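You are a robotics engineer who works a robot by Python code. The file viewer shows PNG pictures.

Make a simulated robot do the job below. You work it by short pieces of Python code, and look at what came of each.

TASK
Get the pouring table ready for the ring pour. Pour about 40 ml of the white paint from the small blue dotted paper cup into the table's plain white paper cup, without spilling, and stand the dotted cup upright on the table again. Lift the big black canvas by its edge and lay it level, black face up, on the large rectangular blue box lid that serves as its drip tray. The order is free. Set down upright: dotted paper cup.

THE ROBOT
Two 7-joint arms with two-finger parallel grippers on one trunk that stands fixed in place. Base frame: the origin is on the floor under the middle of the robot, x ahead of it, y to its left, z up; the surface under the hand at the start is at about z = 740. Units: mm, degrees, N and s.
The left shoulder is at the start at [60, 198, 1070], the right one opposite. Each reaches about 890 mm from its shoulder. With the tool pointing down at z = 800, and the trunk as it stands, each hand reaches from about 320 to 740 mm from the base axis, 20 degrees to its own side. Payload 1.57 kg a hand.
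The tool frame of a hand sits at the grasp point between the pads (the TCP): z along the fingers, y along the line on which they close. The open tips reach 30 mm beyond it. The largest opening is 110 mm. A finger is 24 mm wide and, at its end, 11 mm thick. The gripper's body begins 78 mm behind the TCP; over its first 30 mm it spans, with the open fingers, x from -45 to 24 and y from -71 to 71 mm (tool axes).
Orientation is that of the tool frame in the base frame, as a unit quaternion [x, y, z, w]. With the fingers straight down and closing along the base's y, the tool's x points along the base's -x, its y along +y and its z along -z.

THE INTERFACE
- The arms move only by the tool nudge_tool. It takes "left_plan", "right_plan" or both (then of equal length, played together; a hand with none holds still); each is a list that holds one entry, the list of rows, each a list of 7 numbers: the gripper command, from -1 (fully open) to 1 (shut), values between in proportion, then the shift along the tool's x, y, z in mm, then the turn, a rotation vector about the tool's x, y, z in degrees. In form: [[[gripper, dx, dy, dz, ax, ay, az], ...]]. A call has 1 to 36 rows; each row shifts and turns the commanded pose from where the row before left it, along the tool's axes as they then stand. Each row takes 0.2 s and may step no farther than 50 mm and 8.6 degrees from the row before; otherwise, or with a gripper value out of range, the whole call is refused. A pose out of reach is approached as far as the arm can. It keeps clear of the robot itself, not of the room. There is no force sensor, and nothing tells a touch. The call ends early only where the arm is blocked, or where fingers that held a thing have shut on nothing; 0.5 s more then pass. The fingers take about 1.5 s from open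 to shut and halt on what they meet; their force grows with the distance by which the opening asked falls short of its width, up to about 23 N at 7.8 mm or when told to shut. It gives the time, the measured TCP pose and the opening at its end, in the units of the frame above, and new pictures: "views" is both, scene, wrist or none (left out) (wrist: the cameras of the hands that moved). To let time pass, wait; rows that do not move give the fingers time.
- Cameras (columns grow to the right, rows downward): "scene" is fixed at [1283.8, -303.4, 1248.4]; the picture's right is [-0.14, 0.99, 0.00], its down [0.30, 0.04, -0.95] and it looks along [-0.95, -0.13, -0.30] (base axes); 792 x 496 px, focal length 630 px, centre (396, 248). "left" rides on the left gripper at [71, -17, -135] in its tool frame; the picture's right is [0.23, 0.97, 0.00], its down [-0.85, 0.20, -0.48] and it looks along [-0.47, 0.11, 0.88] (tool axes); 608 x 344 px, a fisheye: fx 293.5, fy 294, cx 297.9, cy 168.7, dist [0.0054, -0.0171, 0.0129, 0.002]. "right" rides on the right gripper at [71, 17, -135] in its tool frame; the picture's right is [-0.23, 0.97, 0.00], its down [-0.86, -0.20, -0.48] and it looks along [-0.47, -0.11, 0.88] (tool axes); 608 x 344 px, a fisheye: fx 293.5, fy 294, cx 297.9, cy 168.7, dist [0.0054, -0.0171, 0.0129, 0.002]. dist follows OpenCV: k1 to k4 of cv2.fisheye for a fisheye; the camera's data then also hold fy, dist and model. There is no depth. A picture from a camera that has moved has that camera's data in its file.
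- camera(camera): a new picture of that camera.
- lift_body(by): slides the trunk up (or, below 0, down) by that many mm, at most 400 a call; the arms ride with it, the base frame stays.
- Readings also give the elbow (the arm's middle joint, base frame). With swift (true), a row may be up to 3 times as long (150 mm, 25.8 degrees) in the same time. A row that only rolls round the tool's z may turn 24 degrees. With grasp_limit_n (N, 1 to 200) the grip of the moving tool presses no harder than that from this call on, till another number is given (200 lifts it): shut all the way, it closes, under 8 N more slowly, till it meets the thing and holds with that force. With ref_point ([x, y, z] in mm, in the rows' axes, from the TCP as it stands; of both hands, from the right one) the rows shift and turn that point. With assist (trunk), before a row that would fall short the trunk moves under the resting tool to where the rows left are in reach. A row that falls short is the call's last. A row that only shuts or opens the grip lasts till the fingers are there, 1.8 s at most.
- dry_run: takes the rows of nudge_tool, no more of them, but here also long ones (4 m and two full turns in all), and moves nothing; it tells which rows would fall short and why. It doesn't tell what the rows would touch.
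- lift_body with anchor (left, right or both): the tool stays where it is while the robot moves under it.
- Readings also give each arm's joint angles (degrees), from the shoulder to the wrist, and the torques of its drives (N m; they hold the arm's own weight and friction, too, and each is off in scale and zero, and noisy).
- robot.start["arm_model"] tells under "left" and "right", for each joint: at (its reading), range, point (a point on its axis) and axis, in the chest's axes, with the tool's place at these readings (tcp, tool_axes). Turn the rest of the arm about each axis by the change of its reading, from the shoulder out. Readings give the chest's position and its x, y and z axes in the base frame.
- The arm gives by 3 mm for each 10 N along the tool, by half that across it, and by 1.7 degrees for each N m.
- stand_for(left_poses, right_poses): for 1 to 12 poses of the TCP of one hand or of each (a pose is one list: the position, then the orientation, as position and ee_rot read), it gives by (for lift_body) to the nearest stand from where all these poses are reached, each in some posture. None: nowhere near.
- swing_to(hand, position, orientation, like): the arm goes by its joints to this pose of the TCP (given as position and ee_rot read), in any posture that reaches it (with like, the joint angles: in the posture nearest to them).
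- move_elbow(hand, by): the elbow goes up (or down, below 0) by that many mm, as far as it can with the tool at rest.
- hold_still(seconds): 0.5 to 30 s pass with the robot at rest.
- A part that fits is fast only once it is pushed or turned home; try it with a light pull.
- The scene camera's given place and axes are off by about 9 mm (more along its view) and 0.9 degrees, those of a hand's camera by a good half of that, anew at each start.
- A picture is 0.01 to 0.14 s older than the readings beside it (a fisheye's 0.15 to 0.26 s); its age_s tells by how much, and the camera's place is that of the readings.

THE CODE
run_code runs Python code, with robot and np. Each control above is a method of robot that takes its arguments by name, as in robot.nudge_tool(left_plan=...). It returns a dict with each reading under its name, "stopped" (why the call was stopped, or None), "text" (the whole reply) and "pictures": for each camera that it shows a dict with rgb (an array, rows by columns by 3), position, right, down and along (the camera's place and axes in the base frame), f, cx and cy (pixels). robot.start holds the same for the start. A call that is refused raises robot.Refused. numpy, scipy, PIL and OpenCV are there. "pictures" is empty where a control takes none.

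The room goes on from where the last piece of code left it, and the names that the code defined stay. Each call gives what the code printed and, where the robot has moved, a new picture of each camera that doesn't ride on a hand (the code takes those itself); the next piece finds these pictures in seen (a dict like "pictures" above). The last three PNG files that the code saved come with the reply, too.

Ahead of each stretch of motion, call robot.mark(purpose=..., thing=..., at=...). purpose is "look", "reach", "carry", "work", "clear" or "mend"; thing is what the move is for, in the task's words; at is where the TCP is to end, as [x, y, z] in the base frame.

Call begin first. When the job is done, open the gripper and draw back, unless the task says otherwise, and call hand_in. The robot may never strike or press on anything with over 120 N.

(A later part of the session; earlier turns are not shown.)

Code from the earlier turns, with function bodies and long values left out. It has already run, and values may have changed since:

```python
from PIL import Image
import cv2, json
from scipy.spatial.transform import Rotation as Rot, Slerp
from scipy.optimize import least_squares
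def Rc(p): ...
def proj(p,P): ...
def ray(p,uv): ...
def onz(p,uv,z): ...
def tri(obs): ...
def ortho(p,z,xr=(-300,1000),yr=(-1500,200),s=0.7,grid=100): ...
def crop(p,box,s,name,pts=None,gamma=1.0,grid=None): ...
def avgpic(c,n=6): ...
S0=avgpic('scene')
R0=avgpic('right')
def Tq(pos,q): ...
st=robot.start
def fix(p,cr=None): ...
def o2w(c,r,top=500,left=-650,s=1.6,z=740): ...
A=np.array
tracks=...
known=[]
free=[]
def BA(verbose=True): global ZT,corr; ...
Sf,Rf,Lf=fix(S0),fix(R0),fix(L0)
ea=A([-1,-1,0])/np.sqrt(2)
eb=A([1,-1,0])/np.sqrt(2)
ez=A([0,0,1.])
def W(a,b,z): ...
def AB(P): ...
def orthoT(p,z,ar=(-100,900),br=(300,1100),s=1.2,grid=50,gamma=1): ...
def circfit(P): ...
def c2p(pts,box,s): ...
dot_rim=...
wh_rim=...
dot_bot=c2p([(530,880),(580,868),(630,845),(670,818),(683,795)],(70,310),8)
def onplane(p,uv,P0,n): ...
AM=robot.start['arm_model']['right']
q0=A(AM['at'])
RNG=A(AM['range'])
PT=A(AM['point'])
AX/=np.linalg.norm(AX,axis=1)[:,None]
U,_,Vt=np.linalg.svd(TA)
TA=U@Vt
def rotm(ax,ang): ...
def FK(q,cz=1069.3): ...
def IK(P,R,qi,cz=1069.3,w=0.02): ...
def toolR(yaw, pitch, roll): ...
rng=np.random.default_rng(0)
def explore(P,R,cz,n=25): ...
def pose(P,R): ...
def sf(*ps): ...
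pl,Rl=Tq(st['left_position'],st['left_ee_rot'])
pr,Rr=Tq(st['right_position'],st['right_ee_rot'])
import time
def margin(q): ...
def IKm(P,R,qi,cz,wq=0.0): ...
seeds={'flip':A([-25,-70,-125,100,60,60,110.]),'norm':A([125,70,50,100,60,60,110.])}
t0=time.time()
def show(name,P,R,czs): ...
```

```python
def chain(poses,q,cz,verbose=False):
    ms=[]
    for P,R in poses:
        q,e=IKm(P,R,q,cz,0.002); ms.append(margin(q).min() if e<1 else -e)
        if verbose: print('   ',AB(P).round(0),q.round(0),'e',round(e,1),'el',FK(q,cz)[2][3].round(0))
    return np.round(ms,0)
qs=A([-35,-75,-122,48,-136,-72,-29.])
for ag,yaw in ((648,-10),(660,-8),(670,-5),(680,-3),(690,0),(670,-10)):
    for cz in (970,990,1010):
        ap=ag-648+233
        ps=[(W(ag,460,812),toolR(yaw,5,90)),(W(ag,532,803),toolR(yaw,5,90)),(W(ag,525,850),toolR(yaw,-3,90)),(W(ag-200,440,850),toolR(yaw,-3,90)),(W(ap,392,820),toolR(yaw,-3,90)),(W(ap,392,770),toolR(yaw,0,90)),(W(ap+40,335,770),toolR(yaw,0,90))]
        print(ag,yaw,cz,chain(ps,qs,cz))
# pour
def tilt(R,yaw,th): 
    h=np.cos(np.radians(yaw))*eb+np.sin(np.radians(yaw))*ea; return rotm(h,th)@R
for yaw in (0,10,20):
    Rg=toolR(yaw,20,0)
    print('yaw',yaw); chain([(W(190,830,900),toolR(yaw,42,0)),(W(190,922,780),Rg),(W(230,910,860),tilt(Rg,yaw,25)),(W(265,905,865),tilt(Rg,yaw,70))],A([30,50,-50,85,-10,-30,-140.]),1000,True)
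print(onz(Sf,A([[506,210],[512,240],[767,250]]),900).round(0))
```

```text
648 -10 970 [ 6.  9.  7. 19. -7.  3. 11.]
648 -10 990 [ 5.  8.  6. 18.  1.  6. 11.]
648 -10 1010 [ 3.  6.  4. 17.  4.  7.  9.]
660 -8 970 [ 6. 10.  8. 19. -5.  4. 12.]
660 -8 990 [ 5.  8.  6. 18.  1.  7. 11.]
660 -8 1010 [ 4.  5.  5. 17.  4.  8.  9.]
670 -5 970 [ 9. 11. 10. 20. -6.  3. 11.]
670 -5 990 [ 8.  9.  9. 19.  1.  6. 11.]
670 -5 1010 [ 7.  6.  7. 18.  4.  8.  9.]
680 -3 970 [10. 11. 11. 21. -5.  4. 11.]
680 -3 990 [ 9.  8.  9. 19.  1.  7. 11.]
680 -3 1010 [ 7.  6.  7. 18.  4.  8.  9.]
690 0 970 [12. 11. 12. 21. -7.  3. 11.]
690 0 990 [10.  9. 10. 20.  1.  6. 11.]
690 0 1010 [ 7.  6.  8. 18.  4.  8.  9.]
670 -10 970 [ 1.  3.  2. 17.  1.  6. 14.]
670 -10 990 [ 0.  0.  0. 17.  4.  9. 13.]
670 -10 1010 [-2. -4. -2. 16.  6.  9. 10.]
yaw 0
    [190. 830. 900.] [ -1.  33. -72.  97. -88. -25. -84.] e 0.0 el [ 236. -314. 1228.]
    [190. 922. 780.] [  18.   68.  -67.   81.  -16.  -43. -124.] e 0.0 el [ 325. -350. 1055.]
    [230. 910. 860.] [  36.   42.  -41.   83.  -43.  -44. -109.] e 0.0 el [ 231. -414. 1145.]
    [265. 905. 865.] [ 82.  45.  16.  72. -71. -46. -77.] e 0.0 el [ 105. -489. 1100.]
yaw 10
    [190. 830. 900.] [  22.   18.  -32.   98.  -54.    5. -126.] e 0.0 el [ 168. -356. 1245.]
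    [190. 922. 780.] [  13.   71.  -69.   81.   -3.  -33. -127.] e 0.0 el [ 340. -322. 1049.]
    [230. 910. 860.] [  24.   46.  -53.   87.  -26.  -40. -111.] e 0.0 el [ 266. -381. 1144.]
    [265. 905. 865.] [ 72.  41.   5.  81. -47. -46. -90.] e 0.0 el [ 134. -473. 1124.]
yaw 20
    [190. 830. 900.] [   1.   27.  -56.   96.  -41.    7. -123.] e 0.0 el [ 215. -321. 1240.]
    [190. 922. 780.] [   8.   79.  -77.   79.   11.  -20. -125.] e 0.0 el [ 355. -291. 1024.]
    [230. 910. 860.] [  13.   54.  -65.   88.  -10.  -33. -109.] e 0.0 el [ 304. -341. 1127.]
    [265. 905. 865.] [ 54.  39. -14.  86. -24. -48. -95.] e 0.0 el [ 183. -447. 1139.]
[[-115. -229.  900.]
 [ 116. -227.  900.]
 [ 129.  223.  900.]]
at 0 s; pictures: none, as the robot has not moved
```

```python
from scipy.interpolate import PchipInterpolator, CubicSpline
from scipy.spatial.transform import RotationSpline
from scipy.ndimage import gaussian_filter1d
last=dict(st)
CMD={'P':pr.copy(),'R':Rr.copy(),'g':-1.0}
def g_of(w): return 1-2*w/110.
def meas(r=None):
    r=r or last; return Tq(r['right_position'],r['right_ee_rot'])
def path(wps,vmax=25,wmax=6,blend=0.06,n=None,ramp=3,start=None):
    """wps: list of (P,R,g). Rounded polyline with eased ends; vmax mm/row, wmax deg/row"""
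    s0=start or (CMD['P'],CMD['R'],CMD['g'])
    w=[s0]+list(wps); Ps=A([x[0] for x in w],float); Rs=Rot.from_matrix(A([x[1] for x in w])); gs=A([x[2] for x in w],float)
    d=np.maximum(np.linalg.norm(np.diff(Ps,axis=0),axis=1)/vmax,np.degrees((Rs[:-1].inv()*Rs[1:]).magnitude())/wmax)+1e-3
    T=np.r_[0,np.cumsum(d)]; N=600; t=np.linspace(0,T[-1],N)
    Q=Slerp(T,Rs)(t).as_quat()
    for i in range(1,N):
        if Q[i]@Q[i-1]<0: Q[i]*=-1
    X=np.c_[A([np.interp(t,T,Ps[:,i]) for i in range(3)]).T,Q,np.interp(t,T,gs)]
    if blend>0 and len(wps)>1:
        E=np.r_[2*X[0]-X[:0:-1],X,2*X[-1]-X[-2::-1]]; X=gaussian_filter1d(E,blend*N,axis=0)[N-1:2*N-1]
    n=n or int(np.ceil(T[-1]+ramp))
    tt=np.linspace(0,n,n*20+1); rp=min(ramp,n/2); v=np.sin(np.pi/2*np.clip(np.minimum(tt,n-tt)/rp,0,1))**2; u=np.cumsum(v); u=(u/u[-1])[::20][1:]*T[-1]
    Y=A([np.interp(u,t,X[:,i]) for i in range(8)]).T
    return [(y[:3],Rot.from_quat(y[3:7]).as_matrix(),float(np.clip(y[7],-1,1))) for y in Y]
def torows(ps,start=None):
    P,R=(start or (CMD['P'],CMD['R']))[:2]; rows=[]
    for p,r,g in ps:
        rows.append([round(float(v),4) for v in [g,*(R.T@(p-P)),*np.degrees(Rot.from_matrix(R.T@r).as_rotvec())]]); P,R=p,r
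    return rows
def report(r):
    p,R=meas(r)
    print('t',r['time'],'stopped',r['stopped'],'ab',AB(p).round(1),'err(ab)',AB(p-CMD['P']).round(1),'rot err(ab)',AB(np.degrees(Rot.from_matrix(R@CMD['R'].T).as_rotvec())).round(2),'w',r['right_width'],'\n  q',r['right_joint angles'],'tau',r['right_joint torques'],'chest',r['chest position'],'elbow',r['right_elbow'])
def run(ps,**kw):
    global last
    r=robot.nudge_tool(right_plan=[torows(ps)],**kw); last=r
    CMD['P'],CMD['R'],CMD['g']=ps[-1]; report(r)
    if r['stopped']: print(r['text'])
    return r
def dry(ps): r=robot.dry_run(right_plan=[torows(ps)]); print(len(ps),'rows:',r['text']); return r
def shot(c='right',n=4):
    p=avgpic(c,n); p['cam']=c; return p
def circ(a,b,z,r,n=48):
    t=np.linspace(0,2*np.pi,n,endpoint=False); return W(a+r*np.cos(t),b+r*np.sin(t),np.full(n,float(z)))
def simcam(P,R):
    q=dict(R0); M=R@Rr.T; q['position']=P+M@(R0['position']-pr)
    for k in ('right','down','along'): q[k]=M@R0[k]
    return q
ims=[]
for P,R in [(W(185,800,880),toolR(10,40,0)),(W(185,815,900),toolR(10,45,0)),(W(190,922,782),toolR(10,20,0)),(W(275,905,850),tilt(toolR(10,20,0),10,62))]:
    q=simcam(P,R); pts=np.concatenate([proj(q,circ(*c)) for c in [(190,922,809,36),(190,922,779,31),(319,896,810,35),(319,896,759,27)]])
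    ims.append(crop(q,(0,0,608,344),1,None,pts))
o=Image.new('RGB',(1216,688))
for i,im in enumerate(ims): o.paste(im,(608*(i%2),344*(i//2)))
o.save('a.png')
dz=A([0,0,60.])
Rg=toolR(10,20,0)
r=dry([(W(185,800,880)+dz,toolR(10,40,0),-1),(W(190,922,782)+dz,Rg,-1),(W(200,920,850)+dz,Rg,-1),(W(275,905,850)+dz,tilt(Rg,10,72),-1)])
print(r)
```

```text
4 rows: right hand would fall short: row 2, 3 (row 2: joint 5 at its end (1 is at the shoulder); short by 24.0 mm and 3.0 degrees; another posture of the arm reaches the last pose; with assist the robot looks for a place from which the rows are in reach)
{'stopped': None, 'text': 'right hand would fall short: row 2, 3 (row 2: joint 5 at its end (1 is at the shoulder); short by 24.0 mm and 3.0 degrees; another posture of the arm reaches the last pose; with assist the robot looks for a place from which the rows are in reach)', 'right hand would fall short': 'row 2, 3 (row 2: joint 5 at its end (1 is at the shoulder); short by 24.0 mm and 3.0 degrees; another posture of the arm reaches the last pose; with assist the robot looks for a place from which the rows are in reach)', 'pictures': {}}
at 0 s; pictures: scene, a.png
```

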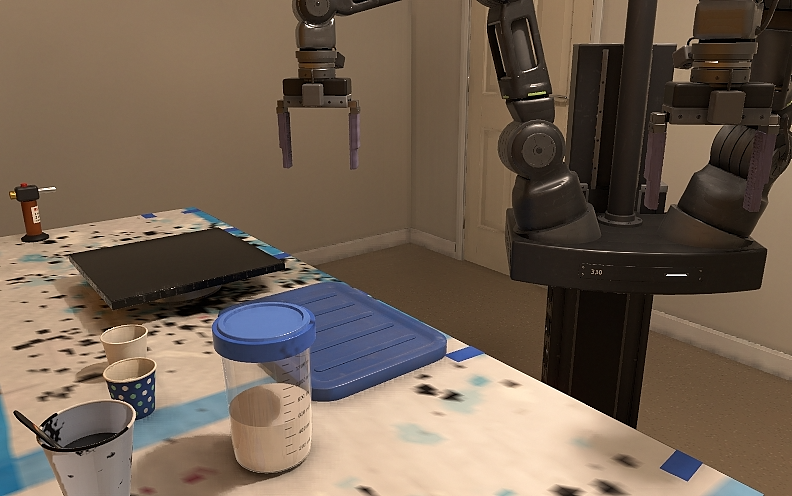

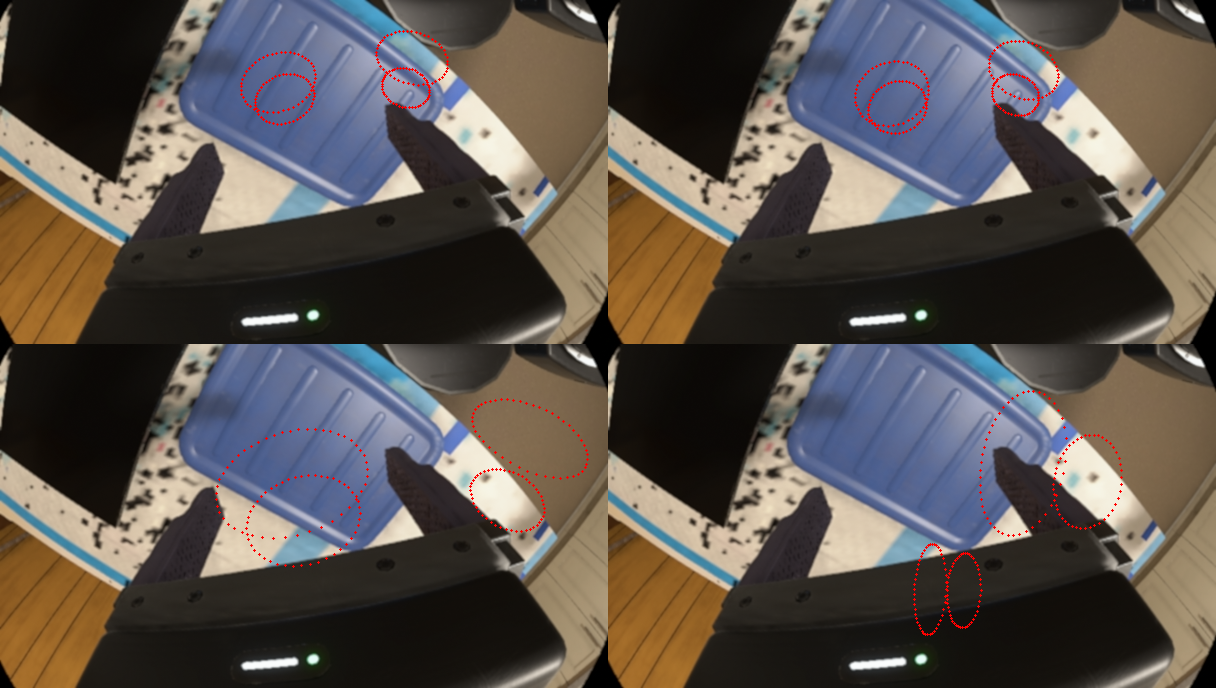

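```python
def IKfix(P,R,qi,cz,j,val):
    def f(q):
        p,r,_=FK(q,cz); return np.concatenate([p-P,np.degrees(Rot.from_matrix(r@R.T).as_rotvec())*4,[(q[j]-val)]])
    s=least_squares(f,qi); return s.x,np.linalg.norm(s.fun[:6])
def jpath(qa,qb,cz,n=9):
    pa,pb=FK(qa,cz)[0],FK(qb,cz)[0]; u=(pb-pa)/np.linalg.norm(pb-pa)
    for t in np.linspace(0,1,n):
        p,r,pts=FK(qa+(qb-qa)*t,cz); d=p-pa; print('   tcp',AB(p).round(0),'dev',np.linalg.norm(d-u*(d@u)).round(0),'z',AB(r[:,2]).round(2),'wrist',AB(pts[5]).round(0),'el',AB(pts[3]).round(0))
Pv,Rv=W(178,812,880),toolR(10,32,0)
for q3 in (0,-10,-20,-30,-45,-60):
    q,e=IKfix(Pv,Rv,A([35,25,q3,100,-20,-15,-140.]),1009,2,q3); print(q.round(0),round(e,2),FK(q,1009)[2][3].round(0))
qv,e=IKfix(Pv,Rv,A([35,25,-20,100,-20,-15,-140.]),1009,2,-20)
jpath(q0,qv,1009)
q=simcam(Pv,Rv); pts=np.concatenate([proj(q,circ(*c)) for c in [(190,922,809,36),(190,922,779,31),(319,896,810,35),(319,896,745,25)]])
crop(q,(0,0,608,344),1,'a.png',pts)
```

```text
[  49.   17.    0.  110.   26.  -24. -213.] 0.0 [ 141. -384. 1245.]
[  40.   17.  -10.  110.   23.  -23. -208.] 0.0 [ 150. -376. 1247.]
[  32.   18.  -20.  110.   19.  -22. -202.] 0.0 [ 161. -367. 1249.]
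[  23.   19.  -30.  110.   15.  -21. -194.] 0.0 [ 172. -358. 1251.]
[  11.   22.  -45.  110.    5.  -20. -180.] 0.0 [ 193. -341. 1251.]
[  -0.   29.  -60.  110.   -9.  -20. -159.] 0.0 [ 223. -317. 1245.]
   tcp [ 277.  540. 1018.] dev 0.0 z [ 0.  0. -1.] wrist [ 277.  539. 1261.] el [ 148.  232. 1312.]
   tcp [267. 591. 988.] dev 10.0 z [-0.03  0.15 -0.99] wrist [ 275.  554. 1228.] el [ 162.  247. 1306.]
   tcp [254. 640. 962.] dev 14.0 z [-0.06  0.29 -0.96] wrist [ 268.  569. 1195.] el [ 173.  264. 1299.]
   tcp [239. 683. 940.] dev 16.0 z [-0.07  0.41 -0.91] wrist [ 256.  583. 1161.] el [ 179.  282. 1292.]
   tcp [225. 722. 921.] dev 15.0 z [-0.06  0.52 -0.85] wrist [ 239.  594. 1127.] el [ 182.  301. 1284.]
   tcp [211. 754. 904.] dev 13.0 z [-0.03  0.62 -0.78] wrist [ 218.  603. 1095.] el [ 179.  321. 1275.]
   tcp [198. 780. 892.] dev 10.0 z [ 0.02  0.7  -0.71] wrist [ 194.  608. 1064.] el [ 172.  340. 1266.]
   tcp [188. 799. 883.] dev 6.0 z [ 0.08  0.78 -0.63] wrist [ 169.  610. 1035.] el [ 161.  358. 1258.]
   tcp [178. 812. 880.] dev 0.0 z [ 0.15  0.84 -0.53] wrist [ 142.  609. 1009.] el [ 146.  373. 1249.]
at 0 s; pictures: a.png
```

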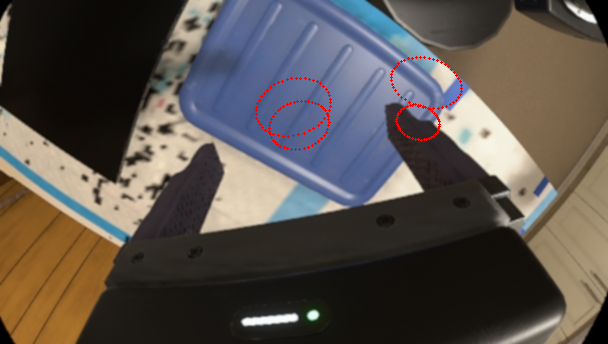

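```python
Pv,Rv=W(180,815,885),toolR(6,35,0)
qv,e=IKfix(Pv,Rv,A([0,35,-66,105,-30,-18,-130.]),1009,2,-66); print(qv.round(0),e)
assert e<0.1 and margin(qv).min()>25 and abs(qv[4])<65
robot.mark(purpose='reach',thing='blue dotted paper cup',at=W(190,922,782).round(0).tolist())
r=robot.lift_body(by=-60); print(r['chest position'],r['stopped'])
pp=pose(Pv,Rv)
last=robot.swing_to(hand='right',position=pp[:3],orientation=pp[3:],like=qv.tolist())
CMD.update(P=Pv,R=Rv); report(last)
R1=shot(); S1=shot('scene'); m1=meas()
crop(R1,(0,0,608,344),2,'a.png'); crop(R1,(230,20,490,170),6,'b.png',grid=10)
```

```text
[  -2.   30.  -66.  108.  -37.  -19. -132.] 2.1753425738154165e-12
[0.7, -0.9, 1010.8] None
t 5.0 stopped None ab [180.5 815.3 885.3] err(ab) [0.5 0.3 0.3] rot err(ab) [-0.16  0.14  0.07] w 110.2 
  q [-3.4, 30.2, -67.3, 107.8, -38.2, -19.2, -131.0] tau [-3.29, -9.98, -2.18, -6.77, 0.14, -0.83, -0.12] chest [2.6, -0.7, 1009.2] elbow [227.7, -307.7, 1241.7]
at 5 s; pictures: scene, a.png, b.png
```

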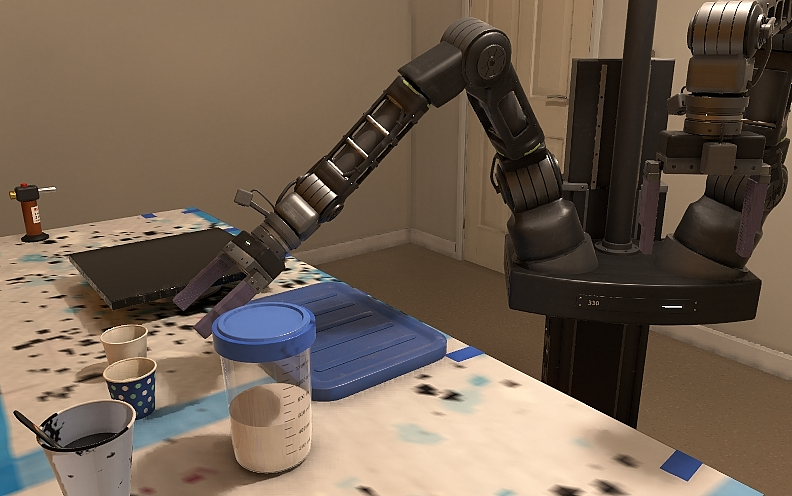

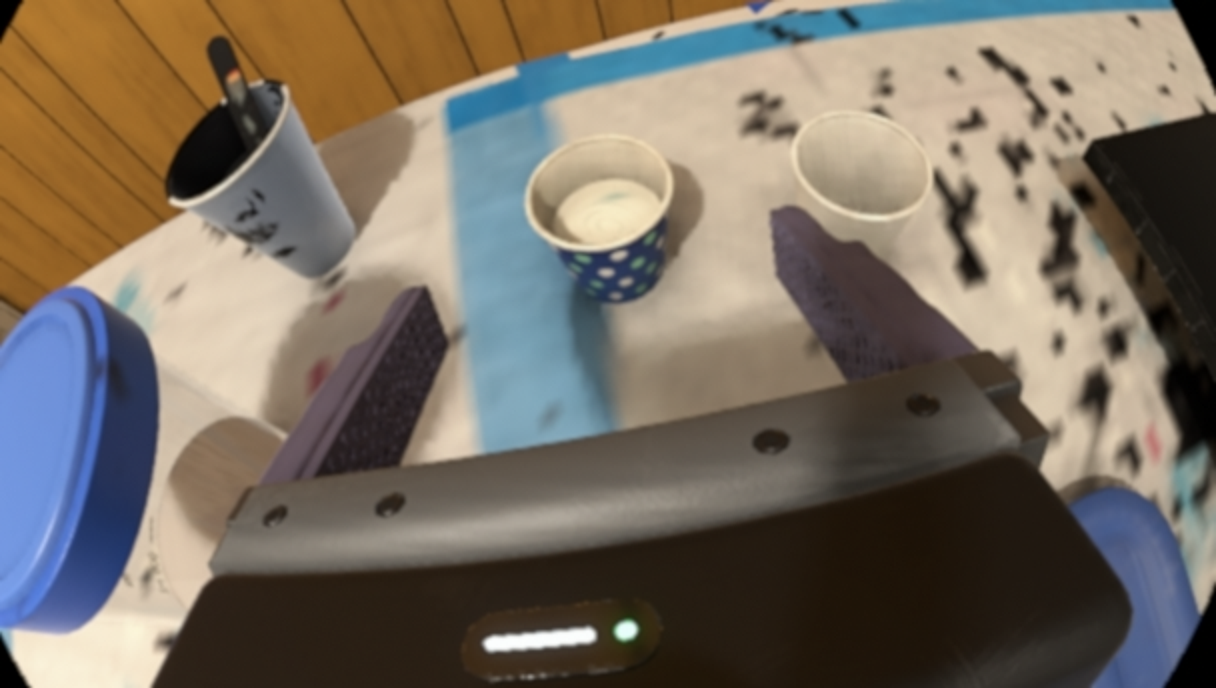

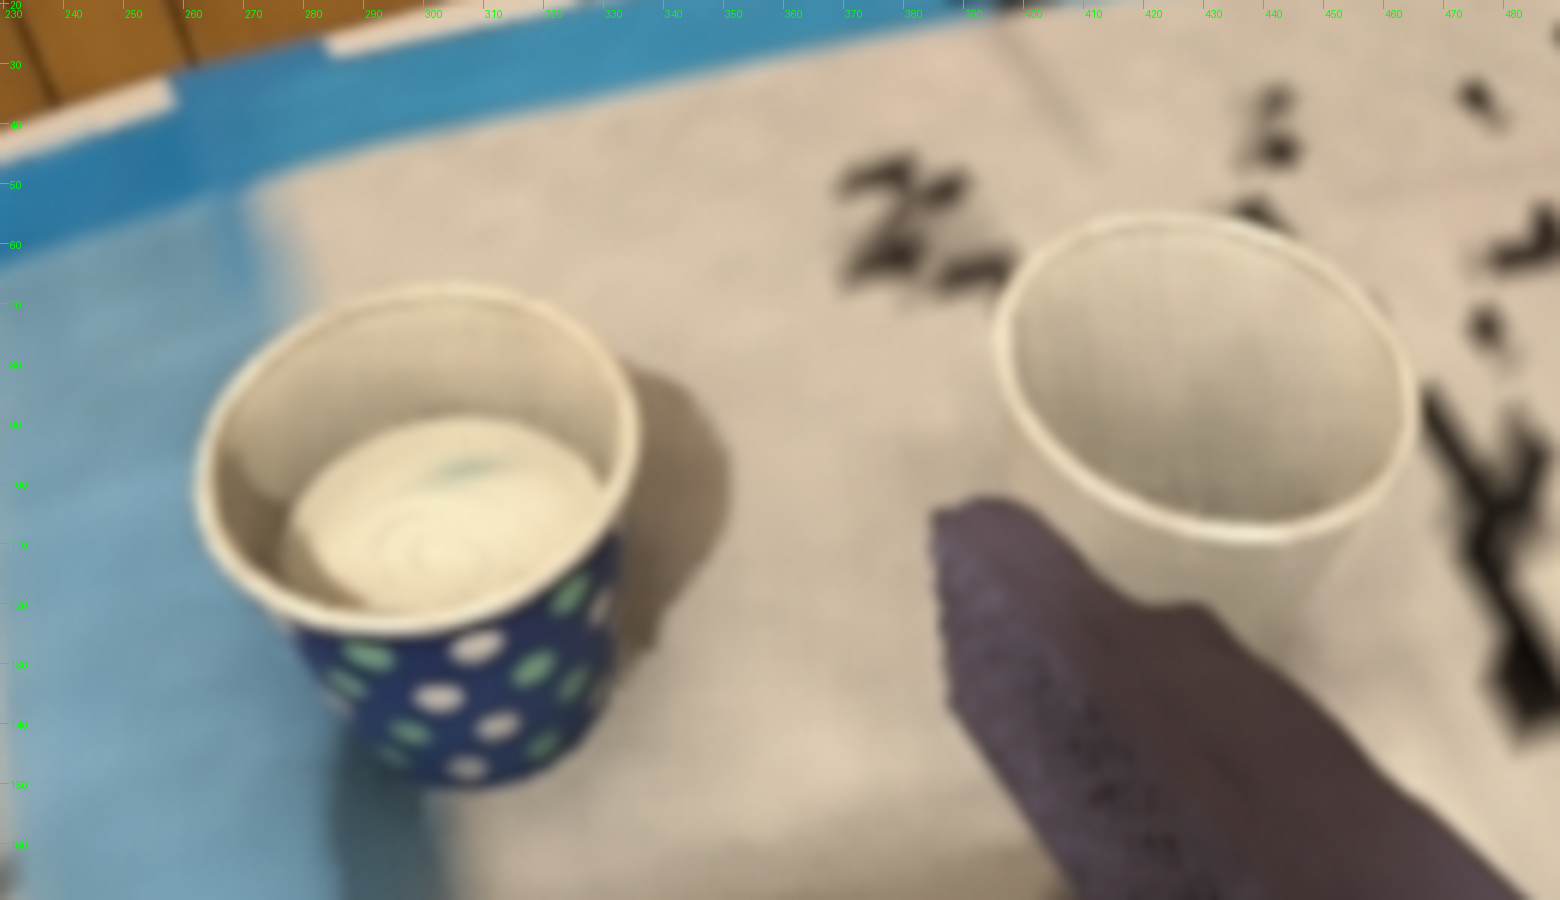

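```python
def patch(p,a,b,z,h,s=1.0):
    g=np.arange(-h,h+1e-6,1/s); B,Aa=np.meshgrid(b+g,a+g,indexing='ij')
    uv=proj(p,W(Aa,B,np.full_like(B,z))).astype(np.float32)
    im=cv2.remap(cv2.cvtColor(p['rgb'],cv2.COLOR_RGB2GRAY).astype(np.float32),uv[...,0],uv[...,1],cv2.INTER_CUBIC)
    return cv2.GaussianBlur(im,(0,0),1.5*s)
def match(pa,pb,a,b,h=15,sr=9):
    t=patch(pa,a,b,ZT,h,2); im=patch(pb,a,b,ZT,h+sr,2)
    if t.std()<6: return None
    m=cv2.matchTemplate(im,t,cv2.TM_CCOEFF_NORMED); i,j=np.unravel_index(m.argmax(),m.shape)
    if m.max()<0.93 or min(i,j)==0 or max(i,j)==m.shape[0]-1: return None
    return a+j/2-sr,b+i/2-sr,m.max()
spots=[(277,843),(376,792),(420,792),(302,767),(480,1010),(581,978),(653,992),(535,1022),(537,998),(540,935),(460,962),(432,940),(480,922),(428,757),(464,780),(435,715),(375,748),(320,1022),(305,1000),(325,988),(412,1008),(610,932),(132,847),(85,910),(557,935),(465,805),(452,818)]
nt0=len(tracks)
def addspots(ref,others,spots=spots):
    for a,b in spots:
        fr=fix(ref); t=[(ref,proj(fr,W(a,b,ZT)))]; info=[]
        for o in others:
            m=match(fr,fix(o),a,b)
            if m: t.append((o,proj(fix(o),W(m[0],m[1],ZT)))); info.append((o['cam'],m[0]-a,m[1]-b,round(float(m[2]),2)))
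        if len(t)>1: tracks.append(t); print((a,b),info)
addspots(R1,[S0,R0])
s=BA()
crop(S1,(160,180,320,350),6,'a.png',pts=proj(fix(S1),A([m1[0]+m1[1]@A([sx*12,sy,30]) for sx in (-1,1) for sy in (-66,-55,55,66)])),gamma=0.7,grid=10)
crop(R1,(500,30,608,170),7,'b.png',gamma=0.5,grid=10)
```

```text
(277, 843) [('right', np.float64(3.0), np.float64(0.5), 0.95)]
(420, 792) [('scene', np.float64(-3.5), np.float64(-4.0), 0.99), ('right', np.float64(-3.5), np.float64(-3.5), 1.0)]
(480, 1010) [('scene', np.float64(-2.0), np.float64(-4.0), 0.98), ('right', np.float64(-1.5), np.float64(-3.0), 1.0)]
(581, 978) [('scene', np.float64(-1.5), np.float64(-3.5), 0.99), ('right', np.float64(-2.0), np.float64(-3.5), 1.0)]
(653, 992) [('scene', np.float64(-1.5), np.float64(-4.0), 0.97), ('right', np.float64(-1.5), np.float64(-3.5), 1.0)]
(535, 1022) [('scene', np.float64(-1.5), np.float64(-3.0), 0.99), ('right', np.float64(-1.5), np.float64(-3.5), 1.0)]
(537, 998) [('scene', np.float64(-2.0), np.float64(-3.5), 0.99), ('right', np.float64(-2.0), np.float64(-3.0), 1.0)]
(540, 935) [('scene', np.float64(-2.5), np.float64(-4.0), 0.95)]
(460, 962) [('scene', np.float64(-2.0), np.float64(-4.0), 0.99), ('right', np.float64(-2.5), np.float64(-3.5), 1.0)]
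(432, 940) [('scene', np.float64(-2.5), np.float64(-4.0), 0.98), ('right', np.float64(-2.5), np.float64(-3.5), 1.0)]
(480, 922) [('scene', np.float64(-3.0), np.float64(-4.5), 0.98), ('right', np.float64(-3.0), np.float64(-4.0), 0.97)]
(428, 757) [('scene', np.float64(-3.5), np.float64(-4.0), 0.99), ('right', np.float64(-4.0), np.float64(-3.5), 1.0)]
(464, 780) [('scene', np.float64(-3.0), np.float64(-4.0), 0.99), ('right', np.float64(-3.5), np.float64(-4.0), 1.0)]
(435, 715) [('scene', np.float64(-3.5), np.float64(-3.0), 0.94), ('right', np.float64(-4.5), np.float64(-4.0), 0.99)]
(320, 1022) [('scene', np.float64(-2.5), np.float64(-4.0), 0.99)]
(305, 1000) [('scene', np.float64(-3.0), np.float64(-4.5), 0.99)]
(412, 1008) [('scene', np.float64(-2.5), np.float64(-4.0), 0.99)]
(465, 805) [('scene', np.float64(-3.5), np.float64(-4.0), 0.98), ('right', np.float64(-3.5), np.float64(-3.5), 1.0)]
(452, 818) [('right', np.float64(-3.5), np.float64(-3.5), 1.0)]
{'scene': [-0.48, 0.87, 0.56, -3.7, -5.91, 3.04], 'left': [0.02, 0.11, -0.32, -0.06, 0.12, -0.52], 'right': [0.09, 0.11, -0.01, -0.01, 5.74, -3.73]} ZT 741.2 +- 0.9
rms 0.52 max 5.5 [[0.8, 0.1], [0.3, -0.2], [-0.1, -0.1], [0.3, -0.3]]
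at 5 s; pictures: a.png, b.png
```

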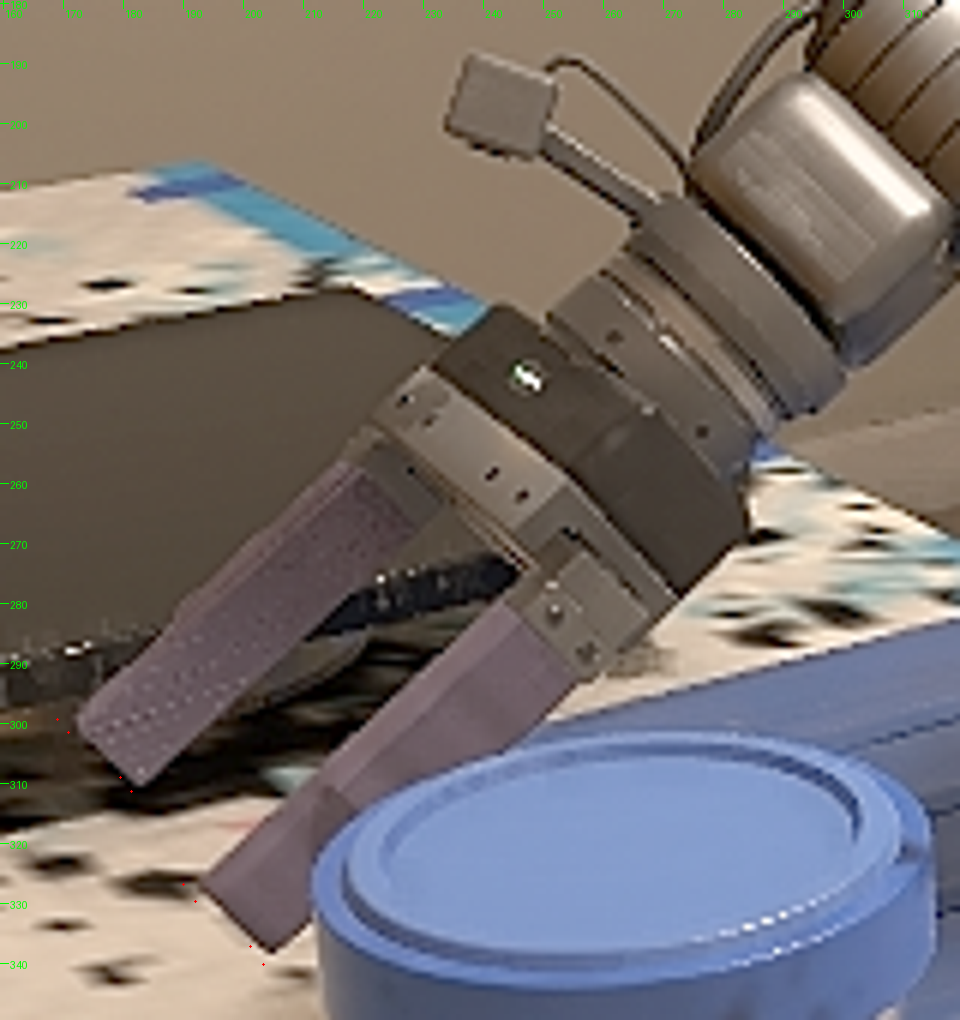

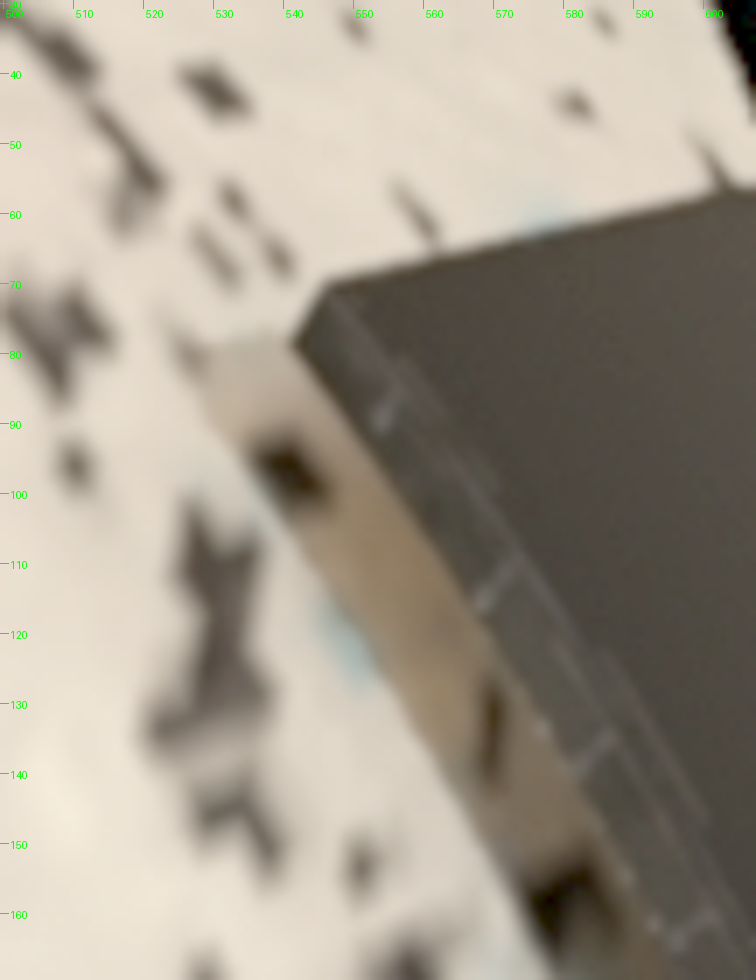

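```python
del tracks[nt0]
for (sx,sy),uv in {(1,-55):(212.3,141.8),(-1,-55):(223.3,172),(1,55):(384.8,105),(-1,55):(388,137.5)}.items():
    known.append((R1,m1[0]+m1[1]@A([sx*11.3,sy,29]),A(uv),1.2))
for (sx,sy),uv in {(1,55):(75,726),(-1,55):(138,787),(1,-66):(203,895),(-1,-66):(271,955)}.items():
    known.append((S1,m1[0]+m1[1]@A([sx*11.8,sy,29]),c2p(uv,(160,180),6),1.0))
free.append([(S0,A([111.7,301.0])),(R0,A([115.3,183.0])),(R1,A([546,69.8]))])
free.append([(S0,A([112.3,309.2])),(R1,A([541,78.8]))])
s=BA(); print('canvas corner',AB(s.x[-6:].reshape(2,3)).round(1))
from scipy.ndimage import map_coordinates
def edgepts(p,c,angs,mode,w=4,ch=None):
    f=fix(p); g=p['rgb'].astype(float); g=g.mean(2) if ch is None else g[...,ch]; out=[]
    for t in np.radians(angs):
        uv=proj(f,A([W(c[0]+c[3]*np.cos(t+d),c[1]+c[3]*np.sin(t+d),c[2]) for d in (-.01,0,.01)]))
        tg=uv[2]-uv[0]; n=A([tg[1],-tg[0]]); n/=np.linalg.norm(n)
        if n@(uv[1]-proj(f,W(*c[:3])))<0: n=-n
        k=np.arange(-w,w+.01,.1); pts=uv[1]+k[:,None]*n; v=gaussian_filter1d(map_coordinates(g,[pts[:,1],pts[:,0]],order=3),4,mode='nearest')
        sc={'ridge':v,'up':np.gradient(v),'down':-np.gradient(v)}[mode]; i=sc.argmax()
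        if 3<i<len(k)-4: out.append(pts[i])
    return A(out)
def fit3(obs,c0):
    def f(c): return np.concatenate([np.linalg.norm(AB(onz(fix(p),uv,c[2]))[:,:2]-c[:2],axis=1)-c[3] for p,uv in obs])
    s=least_squares(f,c0,loss='soft_l1',f_scale=.4); return s.x,s.fun.std()
B1=(230,20)
d1=c2p([(205,480),(235,400),(320,322),(440,290),(550,313),(615,380),(630,450),(590,535),(500,598),(400,625),(300,610),(230,560)],B1,6)
w1=c2p([(1002,345),(1030,270),(1100,226),(1180,218),(1270,238),(1350,287),(1408,390),(1385,480),(1320,522),(1240,535),(1140,510),(1050,447)],B1,6)
cd,e=fit3([(S0,dot_rim),(R1,d1)],[190,922,809,36]); print(cd.round(1),e)
cw,e=fit3([(S0,wh_rim),(R1,w1)],[319,896,809,36]); print(cw.round(1),e)
al=np.arange(0,360,8)
od=[(p,edgepts(p,cd,al,'ridge',2)) for p in (S0,R1)]; cd,e=fit3(od,cd); print('dot rim',cd.round(1),e)
ow=[(p,edgepts(p,cw,al,'ridge',2)) for p in (S0,R1)]; cw,e=fit3(ow,cw); print('white rim',cw.round(1),e)
b1=c2p([(360,738),(400,772),(460,790),(520,782),(570,755)],B1,6)
print('bottom r',[np.linalg.norm(AB(onz(fix(p),uv,ZT))[:,:2]-cd[:2],axis=1).round(1) for p,uv in ((S0,dot_bot),(R1,b1))])
l1=c2p([(283,545),(300,500),(350,452),(410,425),(470,417),(530,428),(575,455),(600,485)],B1,6)
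def level(p,uv,c):
    s=least_squares(lambda x:np.linalg.norm(AB(onz(fix(p),uv,x[0]))[:,:2]-c[:2],axis=1)-x[1],[780,30],loss='soft_l1',f_scale=.3); return s.x.round(1),s.fun.std().round(2)
print('level',level(R1,l1,cd))
lv=level(R1,l1,cd)[0]; l1e=edgepts(R1,[cd[0],cd[1],lv[0],lv[1]],np.arange(25,150,5),'down',2.5); print(level(R1,l1e,cd))
ls=c2p([(450,553),(500,548)],(70,310),8)
for z in (774,776,778,780,782): print(z,np.linalg.norm(AB(onz(fix(S0),ls,z))[:,:2]-cd[:2],axis=1).round(1),np.linalg.norm(AB(onz(fix(R1),l1e,z))[:,:2]-cd[:2],axis=1).mean().round(1))
f=fix(R1); crop(R1,(230,20,490,170),6,'b.png',pts=np.concatenate([proj(f,circ(*c)) for c in [cd,cw,(cd[0],cd[1],ZT,25.5),(cd[0],cd[1],*lv),(cw[0],cw[1],ZT,24)]]),grid=10)
f=fix(S0); crop(S0,(70,310,190,430),8,'a.png',pts=np.concatenate([proj(f,circ(*c)) for c in [cd,cw,(cd[0],cd[1],ZT,25.5),(cd[0],cd[1],*lv),(cw[0],cw[1],ZT,24)]]),grid=10)
```

```text
{'scene': [-0.47, 0.86, 0.53, -3.99, -5.09, 1.69], 'left': [0.02, 0.12, -0.34, -0.0, 0.12, -0.43], 'right': [-0.03, 0.13, -0.05, -0.76, 4.81, -3.35]} ZT 740.5 +- 0.6
rms 0.39 max 1.8 [[1.3, -0.1], [0.7, -0.4], [-0.1, -0.4], [0.2, -0.6], [0.8, -0.1], [1.2, -0.4], [-0.7, -0.8], [-0.2, -0.2], [0.1, 0.2], [-0.1, -0.3], [0.1, 0.0], [-0.1, 0.3]]
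canvas corner [[471.6 876.3 810.7]
 [472.9 876.8 794.5]]
[191.4 926.8 808.8  35. ] 1.1940531800416132
[318.7 898.8 810.   34.5] 0.5469228316533652
dot rim [191.  925.9 810.3  34.6] 0.6146995198452465
white rim [318.3 898.3 810.1  34.4] 0.5097898180411841
bottom r [array([25.1, 25.6, 25.8, 27. , 26.7]), array([25.4, 24.5, 24.6, 24.9, 25.5])]
level (array([781.7,  30. ]), np.float64(0.51))
(array([781.4,  30.1]), np.float64(0.25))
774 [42.8 40.1] 35.8
776 [39.  36.2] 34.2
778 [35.1 32.2] 32.7
780 [31.2 28.3] 31.1
782 [27.4 24.4] 29.6
at 5 s; pictures: b.png, a.png
```

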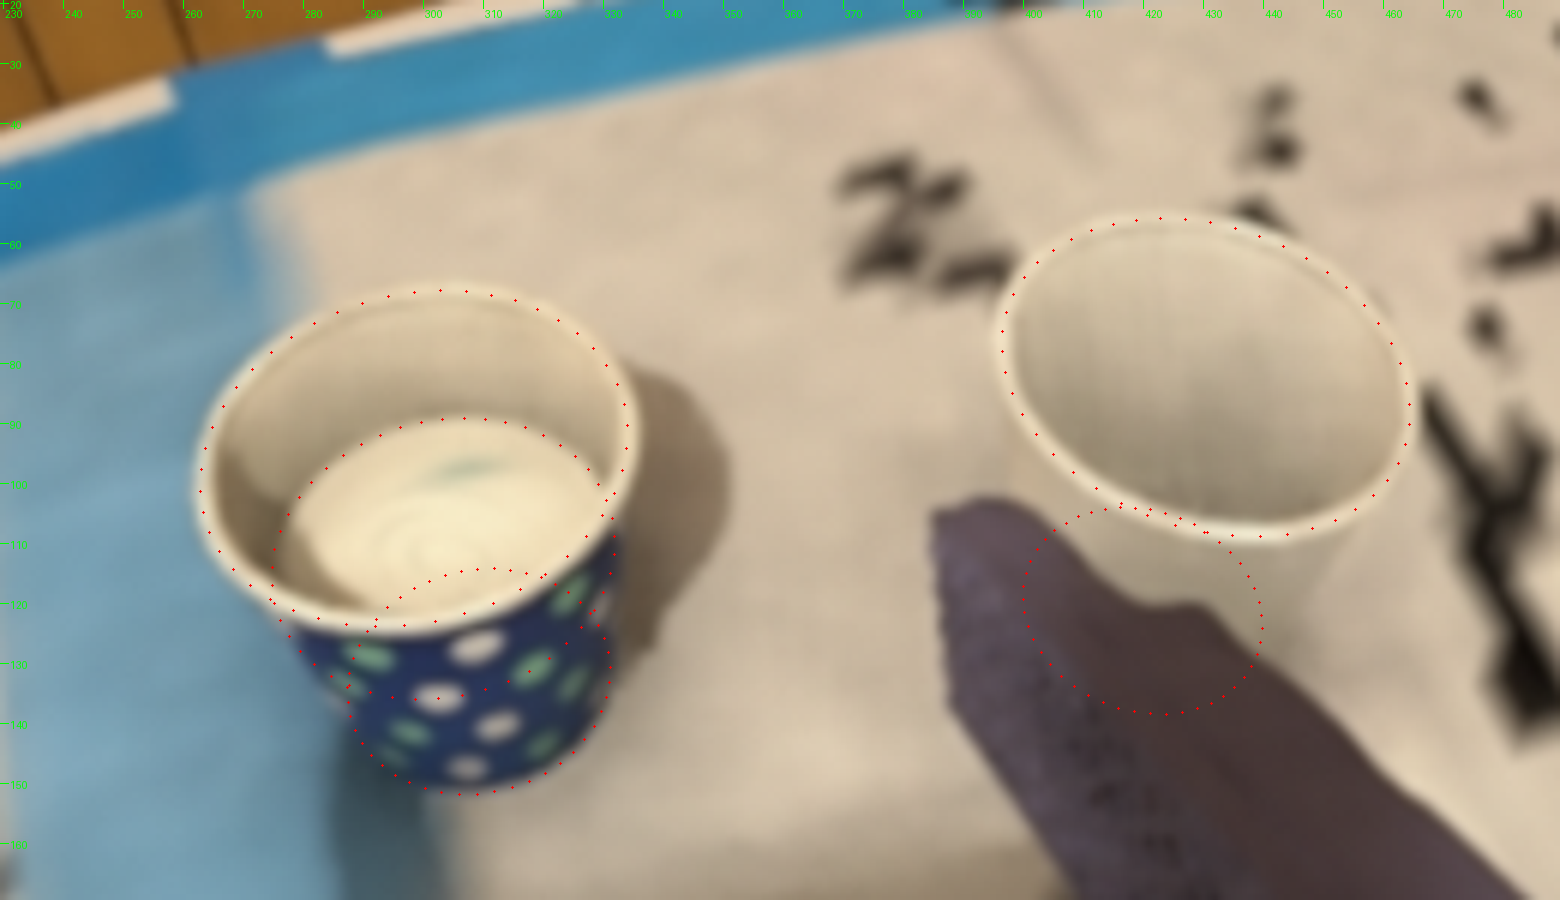

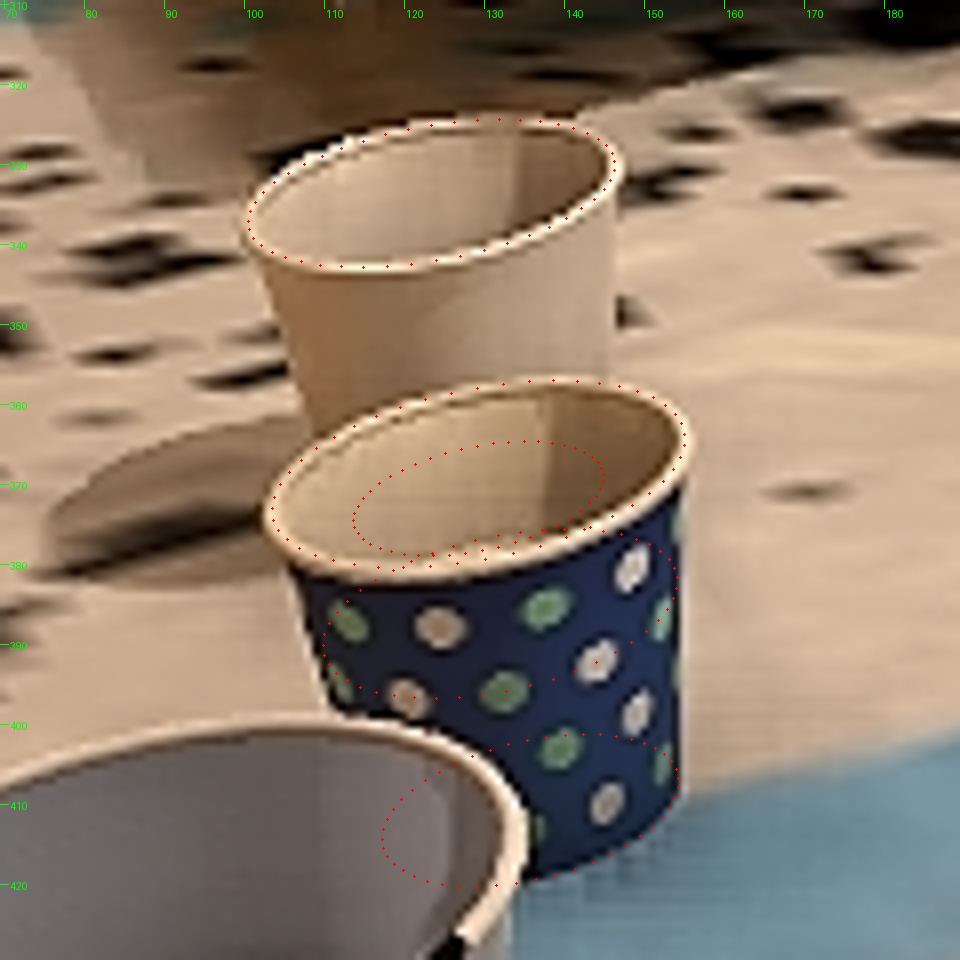

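```python
gx=np.arange(-36,36,.4)+.2; gh=np.arange(3,70,.25)+.125
GX,GH=np.meshgrid(gx,gh); rin=24.3+10*GH/70; wgt=2*np.sqrt(np.maximum(rin**2-GX**2,0))*.4*.25/1000
def vol_level(h): return (wgt*np.clip((h-GH)/.25+.5,0,1)).sum()
def vol_tilt(th,head=0):
    t=np.radians(th); return (wgt*np.clip((head-((GH-70)*np.cos(t)-(GX-34.3)*np.sin(t)))/.4+.5,0,1)).sum()
print([(h,vol_level(h).round(1)) for h in (20,22,24,26,28,40,41,42)])
print([(t,vol_tilt(t).round(1),vol_tilt(t,1).round(1)) for t in range(40,68,2)])
YAW=10; Rg=toolR(YAW,20,0); Pg=W(191,926,778)
hx=np.cos(np.radians(YAW))*eb+np.sin(np.radians(YAW))*ea; sx_=np.cross(hx,ez)   # pour direction
print(AB(sx_))
Cw=W(cw[0],cw[1],810.5)
lip0=34.5*sx_+(810.5-778)*ez
def pourpose(th,back,h):
    M=rotm(hx,th); return Cw-back*sx_+h*ez-M@lip0,M@Rg
def boxpts(x,y,z,s=2.): 
    return A(np.meshgrid(*[np.linspace(u[0],u[1],int((u[1]-u[0])/s)+2) for u in (x,y,z)])).reshape(3,-1).T
hw=32
toolpts=np.concatenate([boxpts((-12,12),(hw,hw+11),(-5,30)),boxpts((-12,12),(hw,hw+16),(-78,-5)),boxpts((-24,24),(-56,56),(-124,-78),5),boxpts((-45,-24),(-20,20),(-118,-78),5)])
cuppts=np.concatenate([circ(191,926,740.5+h,25+h/7) for h in range(0,71,2)]); cuppts=(cuppts-Pg)@Rg
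def clear(P,R):
    X=np.concatenate([toolpts,cuppts])@R.T+P-Cw; r=np.hypot(X[:,0],X[:,1]); return np.hypot(np.maximum(r-36.5,0),np.maximum(X[:,2]-1,0)).min()
for th,back,h in [(0,50,60),(15,40,58),(30,25,50),(40,13,46),(44,10,44),(50,8,40),(55,8,36),(60,8,33)]:
    P,R=pourpose(th,back,h); print(th,AB(P).round(0),clear(P,R).round(1))
app=path([(Pg-45*hx+A([0,0,28]),toolR(YAW,22,0),-1),(Pg,Rg,g_of(96))],vmax=20,blend=.1)
r=dry(app+[(Pg+A([0,0,30]),Rg,1)]+[(*pourpose(*k),1) for k in [(15,40,58),(44,10,44),(64,8,33),(15,40,58)]]+[(Pg+A([0,0,30]),Rg,1),(Pg,Rg,1),(Pg-100*hx+A([0,0,90]),Rg,1)])
```

```text
[(20, np.float64(36.0)), (22, np.float64(40.7)), (24, np.float64(45.4)), (26, np.float64(50.3)), (28, np.float64(55.3)), (40, np.float64(87.4)), (41, np.float64(90.2)), (42, np.float64(93.1))]
[(40, np.float64(95.3), np.float64(99.1)), (42, np.float64(89.8), np.float64(93.7)), (44, np.float64(84.2), np.float64(88.1)), (46, np.float64(78.3), np.float64(82.3)), (48, np.float64(72.2), np.float64(76.3)), (50, np.float64(65.8), np.float64(69.9)), (52, np.float64(59.5), np.float64(63.5)), (54, np.float64(53.3), np.float64(57.2)), (56, np.float64(47.3), np.float64(51.2)), (58, np.float64(41.7), np.float64(45.4)), (60, np.float64(36.3), np.float64(39.9)), (62, np.float64(31.3), np.float64(34.6)), (64, np.float64(26.5), np.float64(29.7)), (66, np.float64(22.1), np.float64(25.1))]
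[ 0.98480775 -0.17364818  0.        ]
0 [235. 913. 838.] 11.2
15 [238. 913. 846.] 11.8
30 [248. 911. 850.] 5.8
40 [259. 909. 854.] 3.2
44 [262. 908. 855.] 3.0
50 [264. 908. 856.] 1.6
55 [265. 908. 856.] 0.0
60 [266. 908. 857.] 0.6
19 rows: every row is in reach
at 5 s; pictures: scene
```

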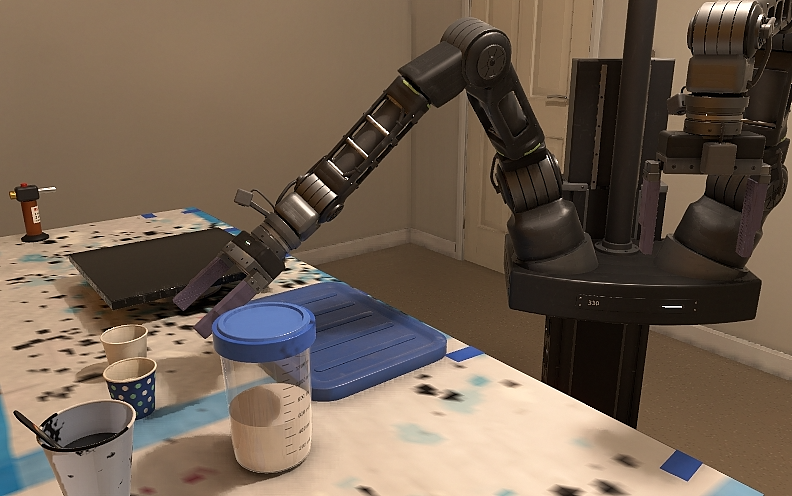

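```python
Pg=W(191,926,783)-8*Rg[:,2]
lip0=W(191,926,810.5)+34.5*sx_-Pg
cuppts=np.concatenate([circ(191,926,740.5+h,25+h/7) for h in range(0,71,2)]); cuppts=(cuppts-Pg)@Rg
for th,back,h in [(0,50,56),(15,40,54),(30,26,49),(40,15,45),(44,13,44),(50,12,41),(55,12,39),(60,12,37)]:
    P,R=pourpose(th,back,h); print(th,AB(P).round(0),clear(P,R).round(1))
app=path([(Pg-45*hx+A([0,0,28]),toolR(YAW,22,0),-1),(Pg,Rg,g_of(94))],vmax=18,blend=.1)
r=run(app)
R2=shot(); m2=meas()
f=fix(R2); crop(R2,(150,30,608,260),3,'a.png',pts=np.concatenate([proj(f,circ(*c)) for c in [cd,cw,(cd[0],cd[1],*lv),(cw[0],cw[1],ZT,25)]]),grid=20)
```

```text
0 [234. 906. 842.] 11.9
15 [239. 905. 850.] 11.4
30 [250. 903. 855.] 7.8
40 [261. 901. 859.] 5.1
44 [263. 900. 861.] 5.9
50 [265. 900. 862.] 6.9
55 [266. 900. 864.] 7.3
60 [267. 900. 865.] 7.4
t 7.7 stopped None ab [191.3 918.2 784.5] err(ab) [ 1.6 -0.3 -1.2] rot err(ab) [-0.11  0.03  0.06] w 94.0 
  q [14.0, 68.1, -65.7, 82.5, -1.8, -33.3, -132.0] tau [-4.76, -16.99, -6.15, -4.37, 0.53, -1.05, -0.15] chest [3.0, -0.8, 1009.2] elbow [333.2, -329.3, 1070.9]
at 8 s; pictures: scene, a.png
```

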